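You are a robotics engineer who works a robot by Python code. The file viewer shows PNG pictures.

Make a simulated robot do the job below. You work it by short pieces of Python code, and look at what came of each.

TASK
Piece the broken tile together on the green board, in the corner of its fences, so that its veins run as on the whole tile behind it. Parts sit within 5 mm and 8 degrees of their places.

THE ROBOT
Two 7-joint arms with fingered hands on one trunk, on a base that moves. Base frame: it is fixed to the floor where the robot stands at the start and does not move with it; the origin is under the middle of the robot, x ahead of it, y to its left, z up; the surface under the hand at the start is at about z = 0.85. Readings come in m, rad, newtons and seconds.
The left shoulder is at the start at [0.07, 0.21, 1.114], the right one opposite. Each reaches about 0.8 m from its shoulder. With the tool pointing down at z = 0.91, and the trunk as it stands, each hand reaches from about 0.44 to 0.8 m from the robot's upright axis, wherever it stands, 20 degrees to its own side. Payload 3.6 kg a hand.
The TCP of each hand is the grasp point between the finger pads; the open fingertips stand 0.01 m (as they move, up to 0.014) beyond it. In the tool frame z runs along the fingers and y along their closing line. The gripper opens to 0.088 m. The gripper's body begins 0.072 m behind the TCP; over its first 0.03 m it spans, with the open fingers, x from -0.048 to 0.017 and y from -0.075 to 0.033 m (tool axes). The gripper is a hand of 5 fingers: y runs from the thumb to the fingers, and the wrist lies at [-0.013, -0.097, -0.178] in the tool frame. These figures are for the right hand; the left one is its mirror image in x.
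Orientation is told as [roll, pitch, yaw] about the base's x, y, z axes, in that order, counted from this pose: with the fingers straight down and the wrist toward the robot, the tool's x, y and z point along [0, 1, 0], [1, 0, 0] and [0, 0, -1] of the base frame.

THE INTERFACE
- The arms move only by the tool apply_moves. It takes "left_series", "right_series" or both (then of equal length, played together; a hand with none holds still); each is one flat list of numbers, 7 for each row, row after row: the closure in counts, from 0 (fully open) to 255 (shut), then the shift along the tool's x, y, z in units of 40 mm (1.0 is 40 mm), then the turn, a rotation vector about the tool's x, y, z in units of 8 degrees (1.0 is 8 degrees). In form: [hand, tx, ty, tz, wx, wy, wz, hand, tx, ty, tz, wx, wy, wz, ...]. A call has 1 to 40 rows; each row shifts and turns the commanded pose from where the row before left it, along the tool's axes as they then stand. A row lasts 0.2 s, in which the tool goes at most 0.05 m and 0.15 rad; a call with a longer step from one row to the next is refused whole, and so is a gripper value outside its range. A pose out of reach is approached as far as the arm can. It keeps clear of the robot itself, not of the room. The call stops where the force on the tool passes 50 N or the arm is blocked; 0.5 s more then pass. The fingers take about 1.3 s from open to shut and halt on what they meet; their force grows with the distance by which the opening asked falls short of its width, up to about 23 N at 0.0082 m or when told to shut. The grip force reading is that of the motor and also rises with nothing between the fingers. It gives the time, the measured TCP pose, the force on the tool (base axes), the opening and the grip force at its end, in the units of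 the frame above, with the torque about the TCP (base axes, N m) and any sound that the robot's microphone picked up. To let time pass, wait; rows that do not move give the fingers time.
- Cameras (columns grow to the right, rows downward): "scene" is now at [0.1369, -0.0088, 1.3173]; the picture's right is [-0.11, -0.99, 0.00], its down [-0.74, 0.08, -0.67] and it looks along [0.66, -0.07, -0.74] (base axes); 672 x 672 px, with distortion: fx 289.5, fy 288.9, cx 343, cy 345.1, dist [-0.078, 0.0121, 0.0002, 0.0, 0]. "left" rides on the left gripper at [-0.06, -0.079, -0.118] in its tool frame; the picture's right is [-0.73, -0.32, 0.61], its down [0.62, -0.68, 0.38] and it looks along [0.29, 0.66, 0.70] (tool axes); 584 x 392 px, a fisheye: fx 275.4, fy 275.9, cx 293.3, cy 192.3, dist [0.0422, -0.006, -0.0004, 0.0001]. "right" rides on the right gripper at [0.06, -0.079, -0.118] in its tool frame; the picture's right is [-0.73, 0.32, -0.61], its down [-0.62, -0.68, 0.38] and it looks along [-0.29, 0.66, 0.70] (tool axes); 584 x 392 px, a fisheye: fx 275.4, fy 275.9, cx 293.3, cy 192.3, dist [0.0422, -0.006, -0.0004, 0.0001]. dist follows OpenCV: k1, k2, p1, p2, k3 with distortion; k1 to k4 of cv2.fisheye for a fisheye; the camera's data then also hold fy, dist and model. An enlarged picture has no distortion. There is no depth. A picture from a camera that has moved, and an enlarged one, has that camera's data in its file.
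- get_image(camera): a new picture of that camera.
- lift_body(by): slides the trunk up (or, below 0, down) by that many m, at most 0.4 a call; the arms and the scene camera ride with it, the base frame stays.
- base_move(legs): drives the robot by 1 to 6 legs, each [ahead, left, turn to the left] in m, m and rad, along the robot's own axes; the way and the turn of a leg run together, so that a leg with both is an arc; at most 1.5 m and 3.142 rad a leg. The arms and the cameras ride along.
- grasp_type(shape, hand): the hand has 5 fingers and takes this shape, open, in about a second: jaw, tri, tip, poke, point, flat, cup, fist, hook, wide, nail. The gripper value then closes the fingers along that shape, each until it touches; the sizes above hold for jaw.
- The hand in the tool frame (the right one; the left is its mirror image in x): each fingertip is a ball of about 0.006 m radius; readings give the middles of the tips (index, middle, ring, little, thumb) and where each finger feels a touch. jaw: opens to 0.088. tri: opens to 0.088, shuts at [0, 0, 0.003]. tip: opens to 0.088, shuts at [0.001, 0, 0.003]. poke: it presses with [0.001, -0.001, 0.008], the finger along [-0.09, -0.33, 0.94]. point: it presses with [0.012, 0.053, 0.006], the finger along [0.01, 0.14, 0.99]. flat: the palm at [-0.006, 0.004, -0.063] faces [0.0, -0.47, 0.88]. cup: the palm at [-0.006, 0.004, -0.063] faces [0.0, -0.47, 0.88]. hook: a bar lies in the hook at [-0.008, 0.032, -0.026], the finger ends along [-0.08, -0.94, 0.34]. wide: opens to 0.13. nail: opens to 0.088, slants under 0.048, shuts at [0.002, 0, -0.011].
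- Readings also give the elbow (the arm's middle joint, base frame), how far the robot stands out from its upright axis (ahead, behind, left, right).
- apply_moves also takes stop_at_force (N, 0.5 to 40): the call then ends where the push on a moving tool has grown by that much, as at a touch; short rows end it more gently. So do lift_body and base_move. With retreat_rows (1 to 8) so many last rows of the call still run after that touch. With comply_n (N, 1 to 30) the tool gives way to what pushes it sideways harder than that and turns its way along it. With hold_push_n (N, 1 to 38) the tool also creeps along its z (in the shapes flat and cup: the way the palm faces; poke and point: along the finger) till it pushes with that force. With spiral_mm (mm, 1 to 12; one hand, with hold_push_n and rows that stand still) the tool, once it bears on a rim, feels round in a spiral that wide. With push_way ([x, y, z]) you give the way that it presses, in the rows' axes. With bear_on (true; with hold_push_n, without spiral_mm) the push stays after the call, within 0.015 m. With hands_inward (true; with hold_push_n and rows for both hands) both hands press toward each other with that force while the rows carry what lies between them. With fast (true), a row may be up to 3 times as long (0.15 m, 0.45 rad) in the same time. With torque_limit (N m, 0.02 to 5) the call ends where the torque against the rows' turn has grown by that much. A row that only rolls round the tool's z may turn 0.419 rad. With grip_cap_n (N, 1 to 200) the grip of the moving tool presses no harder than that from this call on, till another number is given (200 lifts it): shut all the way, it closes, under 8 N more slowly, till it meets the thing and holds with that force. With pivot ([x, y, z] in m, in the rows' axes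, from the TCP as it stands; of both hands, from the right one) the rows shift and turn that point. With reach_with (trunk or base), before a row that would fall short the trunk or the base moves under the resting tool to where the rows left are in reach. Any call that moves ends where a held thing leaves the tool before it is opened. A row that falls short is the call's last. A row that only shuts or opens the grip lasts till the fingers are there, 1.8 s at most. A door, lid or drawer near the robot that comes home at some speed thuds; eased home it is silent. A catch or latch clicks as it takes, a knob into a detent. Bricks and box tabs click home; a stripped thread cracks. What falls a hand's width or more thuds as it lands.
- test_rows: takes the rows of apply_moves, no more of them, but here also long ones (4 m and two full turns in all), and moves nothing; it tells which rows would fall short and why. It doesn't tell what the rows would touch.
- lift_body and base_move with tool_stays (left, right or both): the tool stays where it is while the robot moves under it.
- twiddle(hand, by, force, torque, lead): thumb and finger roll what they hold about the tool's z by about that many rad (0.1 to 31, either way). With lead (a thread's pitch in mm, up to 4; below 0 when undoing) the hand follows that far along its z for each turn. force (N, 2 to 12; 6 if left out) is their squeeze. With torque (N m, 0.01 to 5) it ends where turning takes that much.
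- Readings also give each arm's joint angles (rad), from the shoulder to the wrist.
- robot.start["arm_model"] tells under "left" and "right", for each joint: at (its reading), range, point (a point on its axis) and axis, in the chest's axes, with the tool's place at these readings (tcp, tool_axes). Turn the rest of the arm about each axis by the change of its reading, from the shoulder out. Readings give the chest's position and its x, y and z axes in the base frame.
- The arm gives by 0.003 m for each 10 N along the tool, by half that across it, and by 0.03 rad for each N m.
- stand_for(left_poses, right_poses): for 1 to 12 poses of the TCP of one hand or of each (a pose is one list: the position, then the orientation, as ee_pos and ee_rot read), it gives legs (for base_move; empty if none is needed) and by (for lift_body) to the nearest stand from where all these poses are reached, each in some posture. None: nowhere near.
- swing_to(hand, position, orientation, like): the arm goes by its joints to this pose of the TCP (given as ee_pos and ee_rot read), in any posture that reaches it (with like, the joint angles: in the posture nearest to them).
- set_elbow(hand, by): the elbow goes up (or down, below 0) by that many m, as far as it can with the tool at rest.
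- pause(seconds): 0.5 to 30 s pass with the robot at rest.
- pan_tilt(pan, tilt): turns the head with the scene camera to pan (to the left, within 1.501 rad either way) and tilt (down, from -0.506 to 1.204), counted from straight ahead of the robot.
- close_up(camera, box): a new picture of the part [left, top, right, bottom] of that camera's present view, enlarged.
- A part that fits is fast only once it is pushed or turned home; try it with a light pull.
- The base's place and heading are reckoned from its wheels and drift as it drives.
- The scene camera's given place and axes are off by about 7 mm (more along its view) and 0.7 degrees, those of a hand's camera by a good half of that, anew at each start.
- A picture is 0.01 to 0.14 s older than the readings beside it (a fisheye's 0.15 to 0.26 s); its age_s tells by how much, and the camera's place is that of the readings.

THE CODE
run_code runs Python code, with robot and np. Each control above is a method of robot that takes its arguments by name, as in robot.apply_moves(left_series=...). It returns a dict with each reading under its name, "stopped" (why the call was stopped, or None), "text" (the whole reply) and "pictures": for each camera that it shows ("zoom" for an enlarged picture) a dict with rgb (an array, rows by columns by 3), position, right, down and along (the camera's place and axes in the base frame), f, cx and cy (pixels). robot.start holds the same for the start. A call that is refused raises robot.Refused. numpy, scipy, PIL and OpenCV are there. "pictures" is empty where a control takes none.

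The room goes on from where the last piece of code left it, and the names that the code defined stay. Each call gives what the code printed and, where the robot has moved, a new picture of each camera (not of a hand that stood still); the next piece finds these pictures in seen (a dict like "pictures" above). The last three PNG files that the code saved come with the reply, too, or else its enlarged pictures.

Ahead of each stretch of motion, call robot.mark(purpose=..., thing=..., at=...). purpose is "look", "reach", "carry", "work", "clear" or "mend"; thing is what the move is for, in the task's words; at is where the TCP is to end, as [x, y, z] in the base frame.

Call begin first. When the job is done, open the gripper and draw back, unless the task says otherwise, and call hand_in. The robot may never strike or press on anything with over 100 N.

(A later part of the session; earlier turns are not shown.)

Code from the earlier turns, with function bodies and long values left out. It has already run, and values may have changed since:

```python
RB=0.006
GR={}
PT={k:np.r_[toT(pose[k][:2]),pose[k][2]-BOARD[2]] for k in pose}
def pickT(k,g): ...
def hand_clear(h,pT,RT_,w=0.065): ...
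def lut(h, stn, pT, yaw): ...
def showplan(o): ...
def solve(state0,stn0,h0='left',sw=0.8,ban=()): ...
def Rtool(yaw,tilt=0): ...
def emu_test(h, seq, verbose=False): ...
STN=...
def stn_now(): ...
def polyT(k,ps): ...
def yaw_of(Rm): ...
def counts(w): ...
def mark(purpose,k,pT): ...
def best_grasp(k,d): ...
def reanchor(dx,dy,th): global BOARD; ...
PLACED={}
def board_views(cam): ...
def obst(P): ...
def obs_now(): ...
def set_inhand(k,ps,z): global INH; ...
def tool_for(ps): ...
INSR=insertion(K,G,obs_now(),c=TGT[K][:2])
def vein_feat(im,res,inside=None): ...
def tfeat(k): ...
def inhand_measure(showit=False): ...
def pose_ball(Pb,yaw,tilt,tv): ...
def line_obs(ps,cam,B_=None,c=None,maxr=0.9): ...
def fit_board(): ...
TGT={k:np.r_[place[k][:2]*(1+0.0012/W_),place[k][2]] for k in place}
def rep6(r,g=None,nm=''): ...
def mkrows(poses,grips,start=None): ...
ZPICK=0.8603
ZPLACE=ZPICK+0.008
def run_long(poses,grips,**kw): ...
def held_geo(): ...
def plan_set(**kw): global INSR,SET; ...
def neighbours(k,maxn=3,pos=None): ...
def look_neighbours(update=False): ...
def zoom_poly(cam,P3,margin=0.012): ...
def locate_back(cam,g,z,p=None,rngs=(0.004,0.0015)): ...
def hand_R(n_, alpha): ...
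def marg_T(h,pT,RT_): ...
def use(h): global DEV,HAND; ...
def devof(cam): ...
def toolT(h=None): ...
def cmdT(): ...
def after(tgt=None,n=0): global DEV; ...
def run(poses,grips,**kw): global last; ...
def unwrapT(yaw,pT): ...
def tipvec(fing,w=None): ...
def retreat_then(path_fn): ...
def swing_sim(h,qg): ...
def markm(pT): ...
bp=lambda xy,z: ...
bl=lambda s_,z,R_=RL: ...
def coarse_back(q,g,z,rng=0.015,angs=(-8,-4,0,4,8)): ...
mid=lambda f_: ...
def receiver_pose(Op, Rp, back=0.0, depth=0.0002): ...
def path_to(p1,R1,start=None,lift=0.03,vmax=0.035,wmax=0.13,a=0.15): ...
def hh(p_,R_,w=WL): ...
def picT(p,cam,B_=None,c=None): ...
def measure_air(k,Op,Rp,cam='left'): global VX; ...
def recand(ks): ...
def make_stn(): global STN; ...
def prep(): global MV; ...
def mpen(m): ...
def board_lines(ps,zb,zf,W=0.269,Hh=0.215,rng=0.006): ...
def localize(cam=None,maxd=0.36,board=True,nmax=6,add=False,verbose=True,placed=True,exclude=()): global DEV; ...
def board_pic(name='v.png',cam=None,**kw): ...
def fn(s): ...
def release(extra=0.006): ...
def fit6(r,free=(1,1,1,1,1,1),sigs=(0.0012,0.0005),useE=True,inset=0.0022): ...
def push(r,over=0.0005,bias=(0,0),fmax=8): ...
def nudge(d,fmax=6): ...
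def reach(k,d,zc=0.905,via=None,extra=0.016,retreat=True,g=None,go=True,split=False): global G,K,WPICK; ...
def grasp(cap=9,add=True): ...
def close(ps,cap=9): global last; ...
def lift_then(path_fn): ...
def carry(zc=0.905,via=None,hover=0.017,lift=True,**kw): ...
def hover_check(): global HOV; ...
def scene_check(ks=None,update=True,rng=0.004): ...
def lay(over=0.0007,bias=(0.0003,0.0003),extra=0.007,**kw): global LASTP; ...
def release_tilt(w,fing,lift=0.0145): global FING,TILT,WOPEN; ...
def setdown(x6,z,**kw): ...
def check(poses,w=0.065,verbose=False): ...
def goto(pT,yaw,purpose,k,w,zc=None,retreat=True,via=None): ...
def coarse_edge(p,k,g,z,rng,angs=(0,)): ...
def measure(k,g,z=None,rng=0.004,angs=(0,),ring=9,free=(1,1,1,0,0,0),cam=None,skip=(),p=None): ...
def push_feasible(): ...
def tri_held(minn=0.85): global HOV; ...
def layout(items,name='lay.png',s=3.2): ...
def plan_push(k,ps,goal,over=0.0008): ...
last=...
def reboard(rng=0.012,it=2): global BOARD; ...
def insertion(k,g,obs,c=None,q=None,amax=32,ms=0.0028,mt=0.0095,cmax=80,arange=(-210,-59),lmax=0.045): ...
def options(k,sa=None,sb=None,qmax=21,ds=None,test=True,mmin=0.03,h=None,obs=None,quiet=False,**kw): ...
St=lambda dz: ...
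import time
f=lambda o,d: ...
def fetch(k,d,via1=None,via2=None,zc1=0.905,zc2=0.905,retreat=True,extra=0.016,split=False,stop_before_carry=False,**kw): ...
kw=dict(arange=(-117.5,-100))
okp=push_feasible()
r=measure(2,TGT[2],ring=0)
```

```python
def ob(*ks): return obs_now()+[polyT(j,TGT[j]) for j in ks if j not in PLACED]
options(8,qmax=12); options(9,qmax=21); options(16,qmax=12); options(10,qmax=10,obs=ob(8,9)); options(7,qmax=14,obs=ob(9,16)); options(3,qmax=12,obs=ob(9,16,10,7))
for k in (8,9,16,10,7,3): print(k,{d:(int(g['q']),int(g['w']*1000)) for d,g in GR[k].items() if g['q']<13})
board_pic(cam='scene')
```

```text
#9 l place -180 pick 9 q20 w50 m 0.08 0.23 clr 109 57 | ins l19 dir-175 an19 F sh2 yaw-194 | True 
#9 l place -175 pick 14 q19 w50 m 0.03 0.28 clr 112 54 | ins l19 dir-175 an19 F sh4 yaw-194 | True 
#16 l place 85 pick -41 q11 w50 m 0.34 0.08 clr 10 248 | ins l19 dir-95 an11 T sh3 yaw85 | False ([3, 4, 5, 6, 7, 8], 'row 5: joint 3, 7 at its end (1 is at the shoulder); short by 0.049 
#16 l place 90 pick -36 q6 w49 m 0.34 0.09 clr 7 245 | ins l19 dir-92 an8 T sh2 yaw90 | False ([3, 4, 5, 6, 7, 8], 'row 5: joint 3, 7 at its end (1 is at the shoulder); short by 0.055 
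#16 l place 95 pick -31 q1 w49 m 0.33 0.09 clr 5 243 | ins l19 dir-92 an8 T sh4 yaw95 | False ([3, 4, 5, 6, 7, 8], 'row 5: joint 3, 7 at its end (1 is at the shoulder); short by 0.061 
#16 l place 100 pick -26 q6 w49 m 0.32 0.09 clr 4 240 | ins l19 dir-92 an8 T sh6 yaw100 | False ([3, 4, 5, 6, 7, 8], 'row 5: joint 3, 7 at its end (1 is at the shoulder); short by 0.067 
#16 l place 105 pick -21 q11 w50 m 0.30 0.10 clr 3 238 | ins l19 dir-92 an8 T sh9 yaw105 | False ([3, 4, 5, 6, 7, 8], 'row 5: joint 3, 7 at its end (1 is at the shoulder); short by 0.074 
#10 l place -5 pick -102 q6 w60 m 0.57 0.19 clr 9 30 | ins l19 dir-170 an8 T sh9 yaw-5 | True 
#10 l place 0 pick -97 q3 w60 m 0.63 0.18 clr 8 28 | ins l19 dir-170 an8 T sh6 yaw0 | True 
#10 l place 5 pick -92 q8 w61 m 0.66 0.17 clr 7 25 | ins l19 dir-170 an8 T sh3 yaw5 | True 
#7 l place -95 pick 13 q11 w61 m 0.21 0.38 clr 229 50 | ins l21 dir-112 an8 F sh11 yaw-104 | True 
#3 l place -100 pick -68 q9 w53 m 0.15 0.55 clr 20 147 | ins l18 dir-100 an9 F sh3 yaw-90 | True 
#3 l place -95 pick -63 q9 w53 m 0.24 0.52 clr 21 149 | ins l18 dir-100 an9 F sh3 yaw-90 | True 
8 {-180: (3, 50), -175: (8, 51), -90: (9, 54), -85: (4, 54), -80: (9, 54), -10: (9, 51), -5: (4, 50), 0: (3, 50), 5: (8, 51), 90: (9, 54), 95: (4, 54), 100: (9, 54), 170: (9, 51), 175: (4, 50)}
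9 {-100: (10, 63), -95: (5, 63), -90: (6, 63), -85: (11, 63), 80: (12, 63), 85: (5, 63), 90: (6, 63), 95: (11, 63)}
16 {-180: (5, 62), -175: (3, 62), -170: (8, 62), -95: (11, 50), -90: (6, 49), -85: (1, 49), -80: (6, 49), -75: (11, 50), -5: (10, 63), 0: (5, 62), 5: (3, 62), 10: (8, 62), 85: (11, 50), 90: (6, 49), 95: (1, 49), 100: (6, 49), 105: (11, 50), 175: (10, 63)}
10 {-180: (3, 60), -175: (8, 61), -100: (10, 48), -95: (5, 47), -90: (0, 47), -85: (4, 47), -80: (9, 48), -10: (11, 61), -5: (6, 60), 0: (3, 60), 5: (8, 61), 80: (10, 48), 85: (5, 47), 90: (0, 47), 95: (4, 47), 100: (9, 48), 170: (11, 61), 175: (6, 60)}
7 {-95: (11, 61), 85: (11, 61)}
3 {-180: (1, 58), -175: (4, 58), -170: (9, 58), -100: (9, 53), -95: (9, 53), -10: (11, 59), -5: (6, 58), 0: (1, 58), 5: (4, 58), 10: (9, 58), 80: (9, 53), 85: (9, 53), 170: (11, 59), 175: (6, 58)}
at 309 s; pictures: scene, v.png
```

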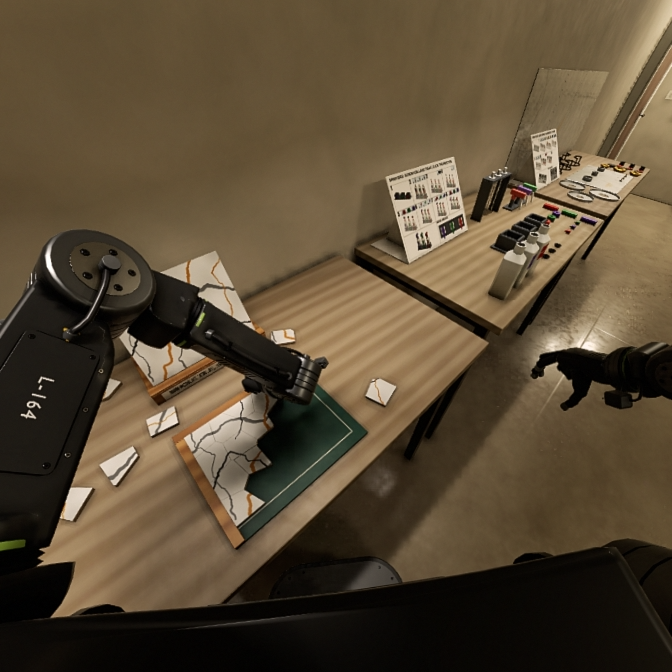

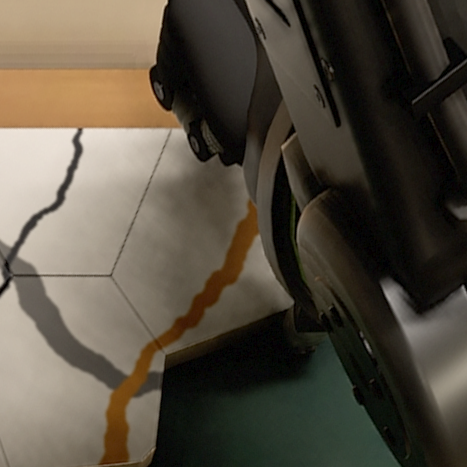

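```python
S=stn_now()
for dz in (0.0,0.1,0.2):
    for h in ('left','right'):
        print('--',dz,h)
        options(8,sa=St(dz),qmax=10,h=h,quiet=True,mmin=0); options(9,sa=St(dz),qmax=20,h=h,quiet=True,mmin=0); options(16,sa=St(dz),qmax=12,h=h,quiet=True,mmin=0)
        options(10,sa=St(dz),qmax=7,obs=ob(8,9),h=h,quiet=True); options(7,sa=St(dz),qmax=14,obs=ob(9,16),h=h,quiet=True); options(3,sa=St(dz),qmax=10,obs=ob(9,16,10,7),h=h,quiet=True)
        options(12,sa=St(dz),qmax=7,obs=ob(1,16),h=h,quiet=True); options(19,sa=St(dz),qmax=7,obs=ob(12,7),h=h,quiet=True); options(0,sa=St(dz),qmax=7,obs=ob(19,3),h=h,quiet=True)
board_pic(cam='scene')
```

```text
-- 0.0 left
#10 l place -5 pick -102 q6 w60 m 0.40 0.22 clr 9 30 | ins l19 dir-170 an8 T sh9 yaw-5 | True 
#10 l place 0 pick -97 q3 w60 m 0.44 0.21 clr 8 28 | ins l19 dir-170 an8 T sh6 yaw0 | True 
#3 l place -100 pick -68 q9 w53 m 0.32 0.47 clr 20 147 | ins l18 dir-100 an9 F sh3 yaw-90 | True 
#3 l place -95 pick -63 q9 w53 m 0.36 0.44 clr 21 149 | ins l18 dir-100 an9 F sh3 yaw-90 | True 
#19 l place -175 pick -159 q4 w54 m 0.25 0.38 clr 218 218 | ins l18 dir-167 an12 F sh4 yaw-179 | True 
#19 l place -95 pick -79 q6 w60 m 0.50 0.18 clr 279 256 | ins l18 dir-97 an7 F sh3 yaw-89 | True 
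#19 l place -90 pick -74 q1 w60 m 0.48 0.16 clr 278 252 | ins l18 dir-90 an0 F sh3 yaw-89 | True 
#19 l place -85 pick -69 q4 w60 m 0.45 0.14 clr 276 248 | ins l18 dir-90 an0 F sh4 yaw-89 | True 
-- 0.0 right
-- 0.1 left
#9 l place -175 pick 14 q19 w50 m 0.05 0.28 clr 112 54 | ins l19 dir-175 an19 F sh4 yaw-194 | True 
#9 l place 5 pick -165 q19 w50 m 0.02 0.14 clr 97 56 | ins l19 dir-175 an19 T sh4 yaw5 | True 
#10 l place -5 pick -102 q6 w60 m 0.59 0.19 clr 9 30 | ins l19 dir-170 an8 T sh9 yaw-5 | True 
#10 l place 0 pick -97 q3 w60 m 0.64 0.18 clr 8 28 | ins l19 dir-170 an8 T sh6 yaw0 | True 
#7 l place -95 pick 13 q11 w61 m 0.22 0.38 clr 229 50 | ins l21 dir-112 an8 F sh11 yaw-104 | True 
#3 l place -100 pick -68 q9 w53 m 0.13 0.56 clr 20 147 | ins l18 dir-100 an9 F sh3 yaw-90 | True 
#3 l place -95 pick -63 q9 w53 m 0.23 0.53 clr 21 149 | ins l18 dir-100 an9 F sh3 yaw-90 | True 
#19 l place -175 pick -159 q4 w54 m 0.09 0.47 clr 218 218 | ins l18 dir-167 an12 F sh4 yaw-179 | True 
#19 l place -95 pick -79 q6 w60 m 0.49 0.28 clr 279 256 | ins l18 dir-97 an7 F sh3 yaw-89 | True 
#19 l place -90 pick -74 q1 w60 m 0.47 0.26 clr 278 252 | ins l18 dir-90 an0 F sh3 yaw-89 | True 
#19 l place -85 pick -69 q4 w60 m 0.45 0.24 clr 276 248 | ins l18 dir-90 an0 F sh4 yaw-89 | True 
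-- 0.1 right
#19 r place 5 pick 20 q4 w54 m 0.65 0.29 clr 255 217 | ins l18 dir-167 an12 T sh4 yaw5 | True 
-- 0.2 left
#8 l place -10 pick -150 q9 w51 m 0.20 0.27 clr 157 40 | ins l19 dir-160 an23 T sh15 yaw-10 | True 
#8 l place -5 pick -145 q4 w50 m 0.22 0.24 clr 160 37 | ins l19 dir-160 an23 T sh12 yaw-5 | True 
#8 l place 0 pick -140 q3 w50 m 0.25 0.23 clr 164 33 | ins l19 dir-160 an23 T sh9 yaw0 | True 
#8 l place 5 pick -135 q8 w51 m 0.28 0.21 clr 169 30 | ins l19 dir-160 an23 T sh6 yaw5 | True 
#9 l place -175 pick 14 q19 w50 m 0.23 0.32 clr 112 54 | ins l19 dir-175 an19 F sh4 yaw-194 | True 
#9 l place 5 pick -165 q19 w50 m 0.18 0.13 clr 97 56 | ins l19 dir-175 an19 T sh4 yaw5 | True 
#7 l place -95 pick 13 q11 w61 m 0.41 0.59 clr 229 50 | ins l21 dir-112 an8 F sh11 yaw-104 | True 
#19 l place -95 pick -79 q6 w60 m 0.43 0.49 clr 279 256 | ins l18 dir-97 an7 F sh3 yaw-89 | True 
#19 l place -90 pick -74 q1 w60 m 0.42 0.47 clr 278 252 | ins l18 dir-90 an0 F sh3 yaw-89 | True 
#19 l place -85 pick -69 q4 w60 m 0.40 0.45 clr 276 248 | ins l18 dir-90 an0 F sh4 yaw-89 | True 
-- 0.2 right
#19 r place 5 pick 20 q4 w54 m 0.71 0.47 clr 255 217 | ins l18 dir-167 an12 T sh4 yaw5 | True 
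#19 r place 85 pick 100 q6 w60 m 0.21 0.63 clr 273 254 | ins l18 dir-97 an7 T sh3 yaw85 | True 
#19 r place 90 pick 105 q1 w60 m 0.16 0.60 clr 274 258 | ins l18 dir-90 an0 T sh3 yaw90 | True 
#19 r place 95 pick 110 q4 w60 m 0.11 0.57 clr 275 255 | ins l18 dir-90 an0 T sh4 yaw95 | True
at 309 s; pictures: scene, v.png
```

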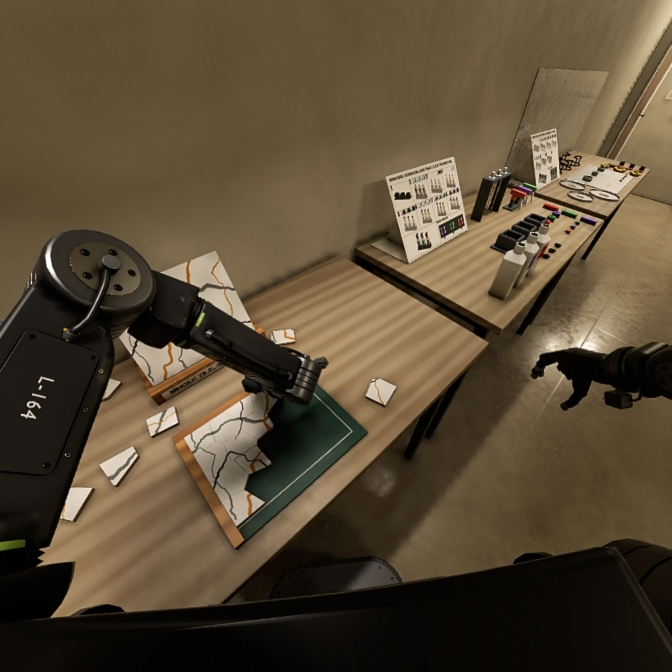

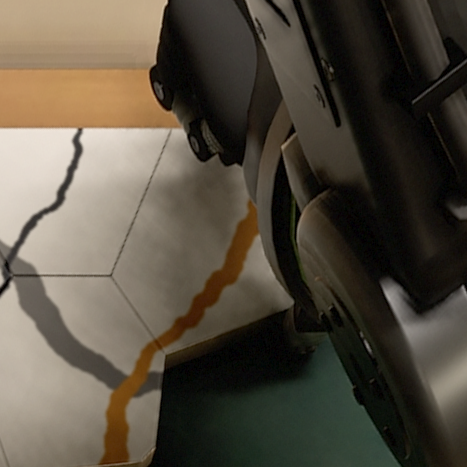

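```python
def mpen(m): return np.where(m<0.13,1e3,np.clip(0.25-m,0,1)*4).astype(np.float32)
def validate(plan):
    done=[]; bad=[]
    for k,h,d,ja,j in plan:
        o=options(k,sa=STN[ja],sb=STN[j],ds=[d],h=h,obs=ob(*done),qmax=30,mmin=-1); done.append(k)
        if not o or not o[0][1]: bad.append((k,h,d,ja,j))
    return bad
s0=make_stn(); prep(); plan=solve((4,3,2,1),s0,h0='left',ban={(1,'left',55),(1,'left',60)}); showplan(plan); print(validate(plan))
board_pic(cam='scene')
```

```text
cost 15.01985
1 left place -5 pick -3 q11 (-0.501 0.02 -36 0.1) -> (-0.525 0.02 -14 0.1) m 0.40 0.15
16 right place 95 pick -32 q1 (-0.525 0.02 -14 0.1)  m 0.33 0.61
12 left place -180 pick -33 q1 (-0.525 0.02 -14 0.2)  m 0.37 0.30
8 left place 0 pick -141 q3 (-0.501 0.02 -36 0.2)  m 0.25 0.23
9 left place -175 pick 15 q19 (-0.501 0.02 -36 0.2)  m 0.23 0.32
7 left place -95 pick 14 q11 (-0.501 0.02 -36 0.2)  m 0.41 0.59
19 left place -90 pick -75 q1 (-0.501 0.02 -36 0.2)  m 0.42 0.47
10 left place 0 pick -98 q3 (-0.501 0.02 -36 0.0)  m 0.44 0.21
3 left place -95 pick -63 q9 (-0.501 0.02 -36 0.0)  m 0.36 0.44
0 left place 0 pick 49 q1 (-0.501 0.02 -36 0.0)  m 0.28 0.19
#1 l place -5 pick -2 q11 w58 m 0.40 0.15 clr 13 54 | ins l37 dir-137 an29 T sh33 yaw-5 | False ([5, 6], "row 9: the arm would meet the robot's body; short by 0.002 m and 0.052 rad")
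#16 r place 95 pick -31 q1 w49 m 0.33 0.61 clr 41 243 | ins l19 dir-92 an8 T sh4 yaw95 | True 
#12 l place -180 pick -33 q1 w50 m 0.37 0.30 clr 413 122 | ins l18 dir-180 an0 F sh3 yaw-179 | False ([1, 3, 4, 5, 6, 7, 8], 'row 3: joint 3 at its end (1 is at the shoulder); short by 0.008 
#8 l place 0 pick -140 q3 w50 m 0.25 0.23 clr 164 33 | ins l19 dir-160 an23 T sh9 yaw0 | True 
#9 l place -175 pick 14 q19 w50 m 0.23 0.32 clr 112 54 | ins l19 dir-175 an19 F sh4 yaw-194 | True 
#7 l place -95 pick 13 q11 w61 m 0.41 0.59 clr 229 50 | ins l21 dir-112 an8 F sh11 yaw-104 | True 
#19 l place -90 pick -74 q1 w60 m 0.42 0.47 clr 278 252 | ins l18 dir-90 an0 F sh3 yaw-89 | True 
#10 l place 0 pick -97 q3 w60 m 0.44 0.21 clr 8 28 | ins l19 dir-167 an11 T sh7 yaw0 | True 
#3 l place -95 pick -63 q9 w53 m 0.36 0.44 clr 21 149 | ins l18 dir-100 an9 F sh3 yaw-90 | True 
#0 l place 0 pick 48 q1 w44 m 0.28 0.18 clr 20 31 | ins l18 dir-170 an9 T sh4 yaw0 | False ([3, 4, 5, 6, 7, 8], 'row 8: joint 2, 6 at its end (1 is at the shoulder); short by 0.248 
[(1, 'left', -5, np.int64(1487), np.int64(247)), (12, 'left', -180, np.int64(249), np.int64(249)), (0, 'left', 0, np.int64(1485), np.int64(1485))]
at 309 s; pictures: scene, v.png
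```

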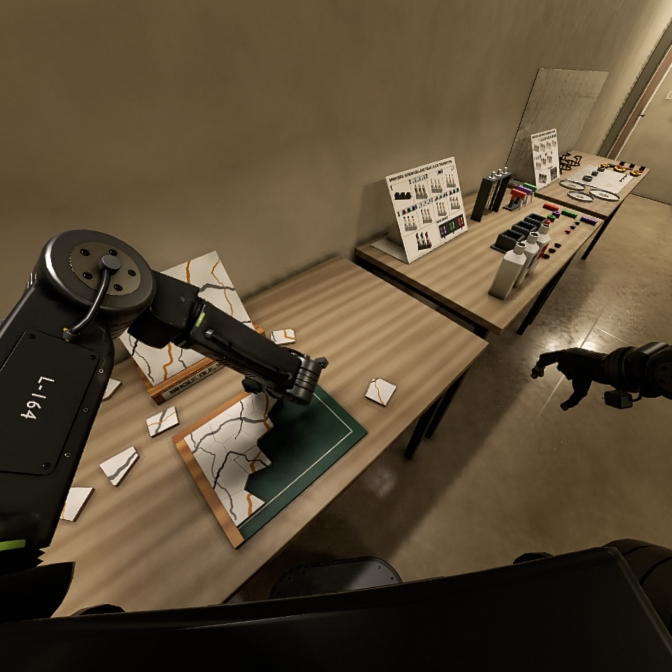

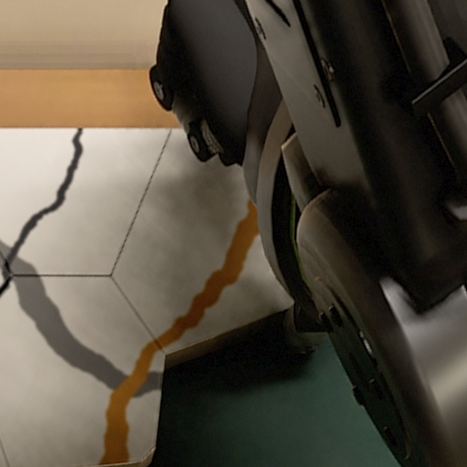

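```python
t0=time.time()
ORDER=[8,9,10,1,16,12,7,19,3,0]
CAN={}
for i,k in enumerate(ORDER):
    obs=ob(*ORDER[:i])
    for d,g0 in GR[k].items():
        if g0['q']>(12 if k!=9 else 20): continue
        g=best_grasp(k,d); ins=insertion(k,g,obs,c=TGT[k][:2])
        if not ins: continue
        p,y=pickT(k,g)
        for h in ('left','right'):
            if hand_clear(h,np.r_[p,ZPICK],Rtool(y),g['w']+.012)>0.004: CAN[k,h,d]=(g,ins,p,y)
def seqs(k,h,d,sa,sb):
    g,ins,p,y=CAN[k,h,d]; q=TGT[k][:2]+g['c']; s_=q+ins['d']*ins['l']; tl=np.radians(11)*(1 if ins['fing'] else -1); ph=g['phi']
    py=ph+(np.arctan2(ins['nn'][1],ins['nn'][0])-ph+np.pi)%(2*np.pi)-np.pi if ins['fing'] else ph
    e_=ins['P']+ins['nn']*RB-np.array([np.cos(py),np.sin(py)])*(g['w']/2+.01)*(1 if ins['fing'] else -1)
    return [(sa,np.r_[p,ZPICK+.04],y,0),(sa,np.r_[p,ZPICK],y,0),(sa,np.r_[p,ZPICK+.04],y,0)],[(sb,np.r_[s_,ZPLACE+.03],ph,0),(sb,np.r_[s_,ZPLACE],ph,0),(sb,np.r_[s_,ZPLACE+.006],ph,tl),(sb,np.r_[e_+ins['d']*ins['l'],ZPLACE+.006],py,tl),(sb,np.r_[e_,ZPLACE+.006],py,tl),(sb,np.r_[e_+ins['d']*.008,ZPLACE+.035],py,0)]
def margins(k,h,d,S_):
    g,ins,p,y=CAN[k,h,d]; return lut(h,S_,p,y),lut(h,S_,TGT[k][:2]+g['c']+ins['d']*ins['l']*0.7,g['phi'])
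BS=np.array([(X,Y,np.radians(hd)) for X in (-.51,-.54,-.57,-.60) for Y in np.arange(-.10,.21,.04) for hd in (-37,-29.5,-22,-14.5,-7,0,8)])
DZ=(0,.05,.1,.15,.2); SS=np.array([np.r_[b,z] for b in BS for z in DZ])
M={key:margins(*key,SS) for key in CAN}
def bestm(k,which):
    keys=[x for x in CAN if x[0]==k]; A=np.array([np.minimum(*M[x]) if which==2 else M[x][which] for x in keys]).reshape(len(keys),len(BS),len(DZ))
    return A.max((0,2))
tab={k:bestm(k,2) for k in ORDER}; tab['1p']=np.array([M[x][1] for x in CAN if x[0]==1 and x[1]=='left' and abs(x[2])<20]).reshape(-1,len(BS),len(DZ)).max((0,2))
sc=np.minimum.reduce([tab[k] for k in ('1p',16,12,7,19)])
for i in np.argsort(-sc)[:14]: print(np.round(BS[i]*[1,1,57.3],2),' '.join('%s:%.2f'%(k,tab[k][i]) for k in tab))
print(); sc=np.minimum(tab[3],tab[0])
for i in np.argsort(-sc)[:8]: print(np.round(BS[i]*[1,1,57.3],2),' '.join('%s:%.2f'%(k,tab[k][i]) for k in tab))
print(time.time()-t0); board_pic(cam='scene')
```

```text
[-0.6  -0.06  8.  ] 8:-0.50 9:-0.05 10:-0.12 1:-1.00 16:0.46 12:0.43 7:0.34 19:0.53 3:-1.00 0:-1.00 1p:0.34
[-0.6  -0.02  0.  ] 8:-0.50 9:-0.12 10:-0.50 1:-1.00 16:0.38 12:0.34 7:0.41 19:0.43 3:-1.00 0:-1.00 1p:0.33
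[-0.6 -0.1  8. ] 8:-0.50 9:-0.17 10:-0.30 1:-1.00 16:0.46 12:0.52 7:0.40 19:0.56 3:-1.00 0:-1.00 1p:0.31
[-0.6  -0.06  0.  ] 8:-0.50 9:0.00 10:-0.50 1:-1.00 16:0.40 12:0.44 7:0.54 19:0.50 3:-1.00 0:-1.00 1p:0.29
[-0.57 -0.02  0.  ] 8:-0.32 9:0.03 10:-0.06 1:-0.50 16:0.48 12:0.32 7:0.45 19:0.47 3:-0.50 0:-0.50 1p:0.29
[-0.57 -0.06  8.  ] 8:-0.19 9:0.07 10:0.05 1:-1.00 16:0.50 12:0.41 7:0.38 19:0.50 3:-0.50 0:-1.00 1p:0.28
[-0.6   0.02  0.  ] 8:-0.47 9:-0.11 10:-0.50 1:-1.00 16:0.34 12:0.27 7:0.27 19:0.34 3:-1.00 0:-1.00 1p:0.26
[-0.57 -0.02  8.  ] 8:-0.10 9:0.13 10:0.02 1:-1.00 16:0.52 12:0.33 7:0.25 19:0.49 3:-0.50 0:-1.00 1p:0.25
[-0.57 -0.1   8.  ] 8:-0.50 9:0.04 10:0.03 1:-1.00 16:0.48 12:0.50 7:0.51 19:0.53 3:-1.00 0:-1.00 1p:0.25
[-0.57 -0.02 -7.  ] 8:-0.19 9:0.07 10:0.10 1:-0.50 16:0.40 12:0.33 7:0.59 19:0.44 3:-0.50 0:-0.50 1p:0.25
[-0.57 -0.06  0.  ] 8:-0.28 9:0.06 10:-0.10 1:-0.50 16:0.48 12:0.42 7:0.56 19:0.54 3:-0.50 0:-0.50 1p:0.23
[ -0.54   0.02 -14.5 ] 8:0.07 9:0.09 10:0.18 1:-0.32 16:0.38 12:0.38 7:0.58 19:0.37 3:-0.50 0:-0.50 1p:0.23
[-0.57  0.02  0.  ] 8:-0.28 9:0.06 10:-0.04 1:-0.50 16:0.45 12:0.23 7:0.31 19:0.39 3:-0.50 0:-0.50 1p:0.23
[-0.6 -0.1  0. ] 8:-0.50 9:0.03 10:-0.50 1:-1.00 16:0.40 12:0.53 7:0.51 19:0.57 3:-1.00 0:-1.00 1p:0.23

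[ -0.51   0.14 -37.  ] 8:0.23 9:0.18 10:0.22 1:0.23 16:-0.50 12:0.17 7:0.36 19:0.49 3:0.30 0:0.32 1p:0.23
[ -0.51   0.18 -37.  ] 8:0.11 9:0.13 10:0.14 1:0.21 16:-0.50 12:0.16 7:0.33 19:0.47 3:0.25 0:0.40 1p:0.21
[-5.1e-01 -2.0e-02 -3.7e+01] 8:0.19 9:0.32 10:0.21 1:-0.22 16:0.12 12:-1.00 7:0.44 19:0.46 3:0.29 0:0.23 1p:-0.22
[-5.1e-01  2.0e-02 -3.7e+01] 8:0.22 9:0.24 10:0.24 1:-0.07 16:0.10 12:0.21 7:0.41 19:0.49 3:0.32 0:0.21 1p:-0.07
[ -0.51   0.06 -37.  ] 8:0.25 9:0.20 10:0.25 1:0.06 16:-0.02 12:0.21 7:0.38 19:0.52 3:0.33 0:0.17 1p:0.06
[-5.10e-01  2.00e-02 -2.95e+01] 8:0.23 9:0.22 10:0.28 1:0.00 16:0.17 12:0.28 7:0.46 19:0.41 3:0.16 0:0.15 1p:0.00
[ -0.51   0.1  -37.  ] 8:0.27 9:0.17 10:0.26 1:0.18 16:-0.44 12:0.19 7:0.35 19:0.53 3:0.32 0:0.15 1p:0.18
[ -0.51   0.1  -29.5 ] 8:0.20 9:0.15 10:0.19 1:0.21 16:-0.38 12:0.27 7:0.49 19:0.47 3:0.16 0:0.15 1p:0.21
19.198275804519653
at 309 s; pictures: v.png
```

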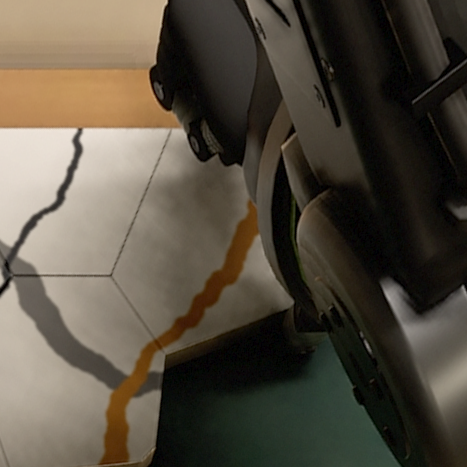

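```python
Sz=np.array([St(z) for z in DZ])
for key in CAN:
    if key[1]=='left' and key[0] in (8,9,10,1):
        a,b=margins(*key,Sz)
        if (a if key[0]==1 else np.minimum(a,b)).max()>0.1:
            oks=[]
            for z in (0.1,0.125,0.15,0.175,0.2):
                s1,s2=seqs(*key,St(z),St(z)); oks.append(int(emu_test('left',s1+([] if key[0]==1 else s2))[0]))
            print(key,'q%d w%d'%(CAN[key][0]['q'],CAN[key][0]['w']*1000),np.round(a,2),np.round(b,2),oks)
print(last['trunk travel left (down, up)'],stn_now())
board_pic(cam='scene')
```

```text
(8, 'left', -10) q9 w51 [-0.12 -0.15 -0.11  0.07  0.2 ] [0.25 0.24 0.24 0.24 0.25] [0, 1, 1, 1, 1]
(8, 'left', -5) q4 w50 [-0.08 -0.12 -0.08  0.09  0.22] [0.23 0.22 0.22 0.22 0.23] [0, 1, 1, 1, 1]
(8, 'left', 0) q3 w50 [-0.05 -0.08 -0.05  0.11  0.25] [0.21 0.21 0.2  0.2  0.21] [1, 1, 1, 1, 1]
(8, 'left', 5) q8 w51 [-0.03 -0.04 -0.03  0.14  0.28] [0.19 0.19 0.18 0.19 0.2 ] [1, 1, 1, 1, 1]
(9, 'left', -175) q19 w50 [-0.17 -0.07  0.05  0.15  0.23] [0.21 0.26 0.31 0.34 0.36] [1, 1, 1, 1, 1]
(9, 'left', 5) q19 w50 [-0.17 -0.07  0.02  0.11  0.18] [0.18 0.16 0.13 0.13 0.13] [1, 1, 1, 1, 1]
(10, 'left', -10) q11 w61 [0.36 0.45 0.54 0.6  0.55] [0.24 0.22 0.2  0.19 0.2 ] [1, 1, 1, 1, 0]
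(10, 'left', -5) q6 w60 [0.4  0.49 0.59 0.64 0.57] [0.22 0.2  0.19 0.18 0.18] [1, 1, 1, 1, 0]
(10, 'left', 0) q3 w60 [0.44 0.53 0.64 0.68 0.6 ] [0.21 0.19 0.18 0.17 0.17] [1, 1, 1, 0, 0]
(10, 'left', 5) q8 w61 [0.47 0.57 0.68 0.71 0.63] [0.2  0.18 0.16 0.16 0.16] [1, 1, 1, 1, 0]
(1, 'left', -10) q9 w58 [ 0.47  0.44  0.38  0.28 -0.06] [-0.12 -0.11 -0.11 -0.12 -0.12] [1, 1, 1, 1, 1]
(1, 'left', -5) q11 w58 [0.47 0.46 0.4  0.3  0.04] [-0.1  -0.09 -0.09 -0.09 -0.09] [1, 1, 1, 1, 1]
[-0.742, 0.198] [-0.50140702  0.01688169 -0.63904667  0.0931    ]
at 309 s; pictures: scene, v.png
```

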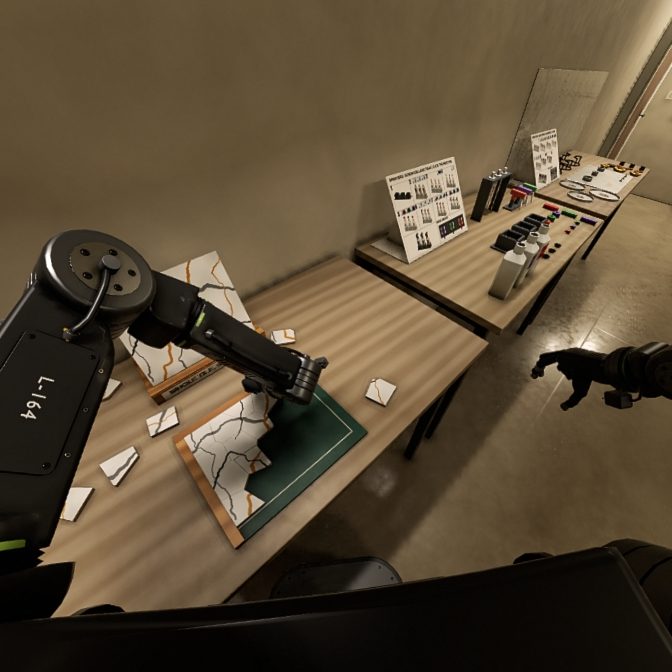

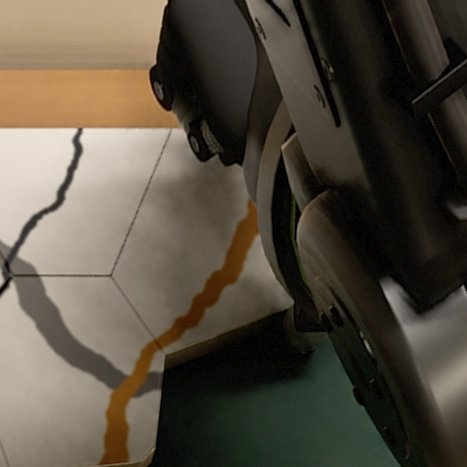

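```python
def back_off(k):
    P,Rm=toolT(); u=Rtool(yaw_of(Rm))[:,1]*(1 if FING else -1)
    ps=[(P+u*a+[0,0,b],Rm) for a,b in ((0.003,0),(0.0065,0.0003),(0.008,0.004))]
    mark('clear',k,ps[-1][0]); run(ps,counts(WOPEN))
def trunk(dz,purpose,k,pT):
    global last
    mark(purpose,k,np.array(pT)); last=robot.lift_body(by=float(dz-stn_now()[3])); after(); localize(); print(np.round(stn_now(),3))
back_off(4); trunk(0.155,'reach',9,np.r_[PT[9][:2],ZPICK]); LASTP=4
print(fetch(9,-175,retreat=False,zc1=0.92,via1=(-0.02,0.0),via2=(-0.03,0.0)))
print(last['left_joint angles'])
```

```text
t 310.2 n3 | err mm [-0.3 -0.1  0.3] mrad [1 0 0] | F [-0.5, -0.2, 0.4] gap 0.0650 grip 0.0 touch []
t 311.7 n0 |  | F [-0.1, 0.6, 0.0] gap 0.0649 grip 0.1 touch []
loc 16 p4 p2 p13 top wr dev [ 0.9 -0.1  0.9] rms 0.18 z 0.9395
[-0.501  0.017 -0.639  0.155]
grasp w 50.4 l 0 an [-19. -19.  15.] pick yaw 15
t 315.2 n12 | err mm [-2.7 -0.5  2.6] mrad [ 5  0 -2] | F [-0.5, 0.5, 0.1] gap 0.0648 grip 0.0 touch []
loc 9 10 8 3 dev [-0.6 -1.5  2.1] rms 0.35 z 0.8800
target #9 [ 38.5 125.4] 15.7 ncc 0.99 dz 0.0 edges [1, 2, 3, 4] diff mm/deg -0.3 0.1 0.2
correction mm [ 0.2 -0.3] deg 0.3
t 316.9 n7 | err mm [-1.9  0.3  0.7] mrad [ 0 -4  2] | F [0.3, 0.2, 2.3] gap 0.0648 grip 0.1 touch [1, 4]
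t 318.2 n0 |  | F [0.4, 0.1, 4.3] gap 0.0461 grip 7.6 touch [0, 1, 4]
w 0.0504 [[-0.0079, 0.0219, 0.0054], [0.0116, 0.0293, 0.0091], [-0.0026, -0.0325, 0.0072]]
loc 10 3 dev [ 0.6 -1.3  0.2] rms 0.22 z 0.8599
gripped #9 [ 34.6 124.2] 17.0 ncc 1.00 dz 1.7 edges [1, 2, 3] diff mm/deg -3.8 -1.2 1.3
tilt [-0.4 -0.3] inh [-3.1  0.5] dz -0.5
scene: 4:(0.3 -0.9 0.1) 2:(0.2 -1.0 0.1) | not seen: []
set-down 17 mm towards -172 deg, 22 off normal, fingers pushes
t 325.3 n30 | err mm [2.3 1.6 0.6] mrad [-6  1  3] | F [0.2, -0.3, 0.1] gap 0.0431 grip 9.6 touch [0, 1, 4]
loc p13 p2 p4 p15 top wr wb dev [-1.3  2.   0.2] rms 0.26 z 0.8855
held #9 [ -94.9 -197.2] -173.6 ncc 1.00 dz -0.0 edges [1, 2, 3] diff mm/deg -0.4 -1.0 0.3
tilt [ 0.5 -0.6]
triangulated [ -95.5 -197.2] dz 0.6 res 0.3 vs hover [-0.7 -0. ] th [-0.3 -0.3]
set-down 20 mm towards -175 deg, 19 off normal, fingers pushes
push yaw -194 (from -176)
check n=5 clear 144 mm reach ok
True
[1.328, 0.452, -1.868, 1.326, 2.149, -1.173, -1.789]
at 325 s; pictures: scene, right, left, v.png
```

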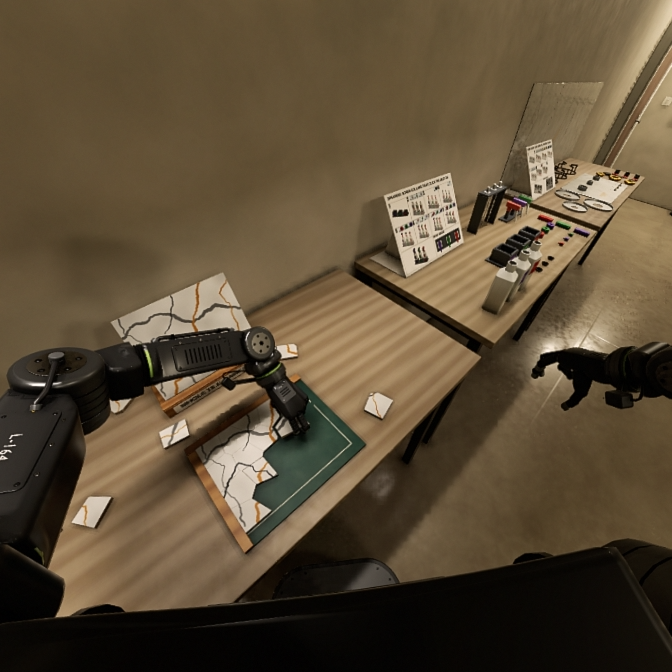

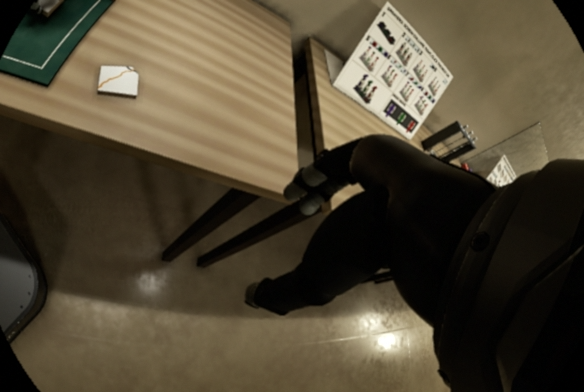

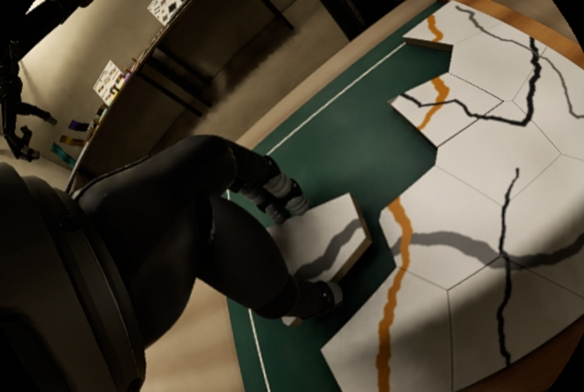

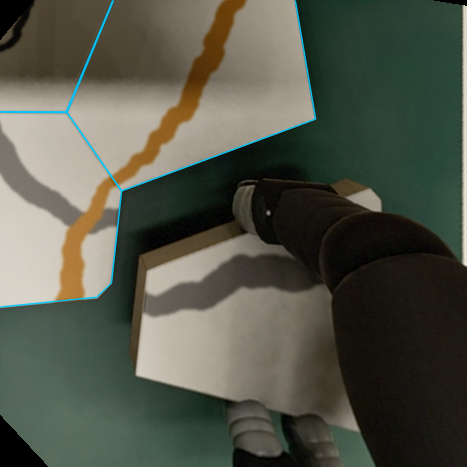

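```python
print(lay(over=0.0006,bias=(0.0,0.0010)))
```

```text
set-down 20 mm towards -175 deg, 19 off normal, fingers pushes
correction [-5.4  2.3] z 0.8678
t 327.7 n9 STOP stopped in row 9 (left hand): the force on the tool changed by as much| err mm [-1.1  1.2  1.9] mrad [-3  1 -2] | F [0.7, 0.4, 0.2] gap 0.0429 grip 9.1 touch [0, 1, 4]
loc p13 p2 p4 p15 top wr wb dev [ 0.1  1.3 -1.3] rms 0.27 z 0.8683
t 330.1 n5 | err mm [-1.5  0.4  0.3] mrad [ 7 -2  1] | F [-0.1, -0.1, 0.3] gap 0.0587 grip 0.0 touch []
loc p2 p13 p4 p6 top wr wb dev [ 0.7  1.2 -0.6] rms 0.39 z 0.8769
released #9 [-100.3 -194.6] 185.2 ncc 0.99 dz 0.0 edges [1, 2, 3] diff mm/deg 0.6 0.4 -0.6
dz 1.7  ball z 8.7  other tip clear 18.7
push 19.5 mm, -22 deg off normal, corner 25.3 mm, gap 5.7, side shift 1.7, yaw change -18.6
t 332.4 n10 | err mm [-3.4  0.7 -0.6] mrad [-1  1 -1] | F [-0.5, 0.4, -0.2] gap 0.0586 grip 0.0 touch []
loc p13 p2 p15 p6 top wr wb dev [ 0.1  1.4 -0.6] rms 0.19 z 0.8760
pushed #9 [ -83.4 -193.9] 186.4 ncc 1.00 dz 0.0 edges [1, 3, 4] diff mm/deg -2.4 -0.7 0.6
tip gap [-0.2  0.3] ball z [7.6 7.6]
neighbours vs record: 4:(0.0 0.2 0.0) 2:(-0.1 0.0 -0.1)
True
at 332 s; pictures: scene, left, v.png
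```

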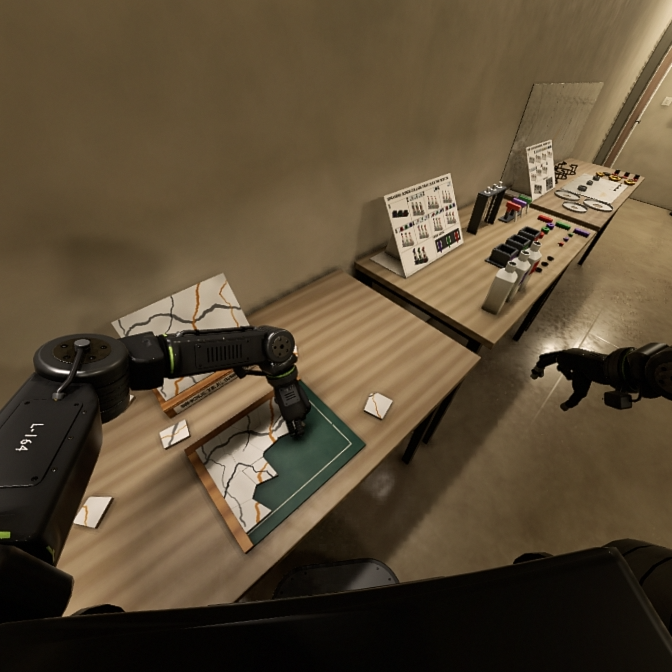

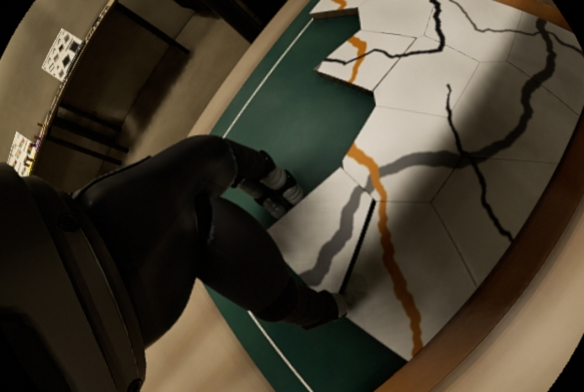

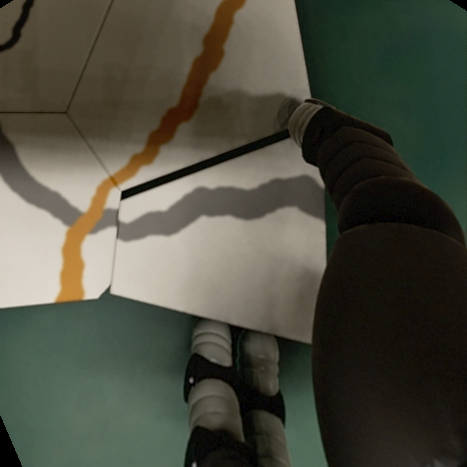

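```python
r=nudge([0.0036,0.0])
```

```text
t 333.1 n2 | err mm [-1.2 -1.8 -0.2] mrad [ 0 -1 -3] | F [-1.2, -0.1, 0.4] gap 0.0591 grip 0.1 touch [0, 1]
loc p13 p2 p15 p6 wr wb dev [ 1.5 -0.1 -0.7] rms 0.19 z 0.8763
nudged #9 [ -80.4 -194.6] 186.2 ncc 1.00 dz 0.0 edges [3, 4] diff mm/deg 0.6 -1.4 0.5
neighbours vs record: 4:(-0.3 0.2 -0.1) 2:(-0.3 0.1 -0.2)
at 333 s; pictures: scene, v.png
```

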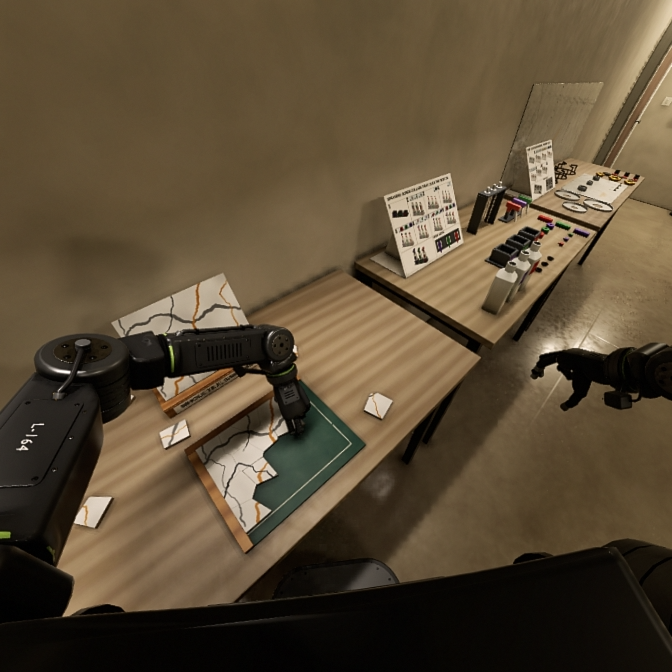

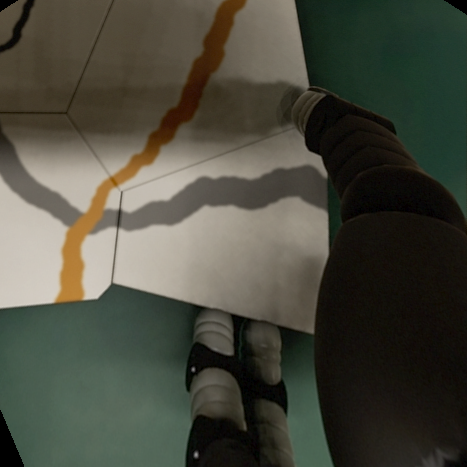

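```python
o=options(8,qmax=10,mmin=0)
print(np.round(polyT(8,TGT[8])*1000,1)); print(np.round(polyT(9,PLACED[9])*1000,1)); print(np.round(polyT(4,PLACED[4])*1000,1)); print(np.round(polyT(10,TGT[10])*1000,1))
if o: layout([(8,o[0][0],o[0][3])])
else: board_pic()
```

```text
#8 l place -10 pick -150 q9 w51 m 0.08 0.25 clr 157 40 | ins l35 dir-119 an30 T sh43 yaw-10 | True 
#8 l place -5 pick -145 q4 w50 m 0.11 0.23 clr 160 37 | ins l35 dir-119 an30 T sh40 yaw-5 | True 
#8 l place 0 pick -140 q3 w50 m 0.13 0.21 clr 164 33 | ins l35 dir-119 an30 T sh38 yaw0 | True 
#8 l place 5 pick -135 q8 w51 m 0.15 0.20 clr 169 30 | ins l35 dir-119 an30 T sh35 yaw5 | True 
[[ -53.4 -267.8]
 [  -0.9 -267.7]
 [  -0.8 -209.1]
 [ -46.5 -216.9]
 [ -50.3 -220.1]]
[[ -50.7 -221.3]
 [ -46.6 -217.1]
 [ -68.1 -160.1]
 [ -95.6 -157.3]
 [-111.9 -222.8]]
[[ -44.8 -143.3]
 [ -68.3 -159.6]
 [ -46.7 -217.9]
 [  -0.5 -210. ]
 [  -0.5 -161.7]]
[[-112.1 -267.7]
 [ -53.3 -267.7]
 [ -50.2 -220.1]
 [-113.  -221. ]]
at 333 s; pictures: scene, lay.png
```

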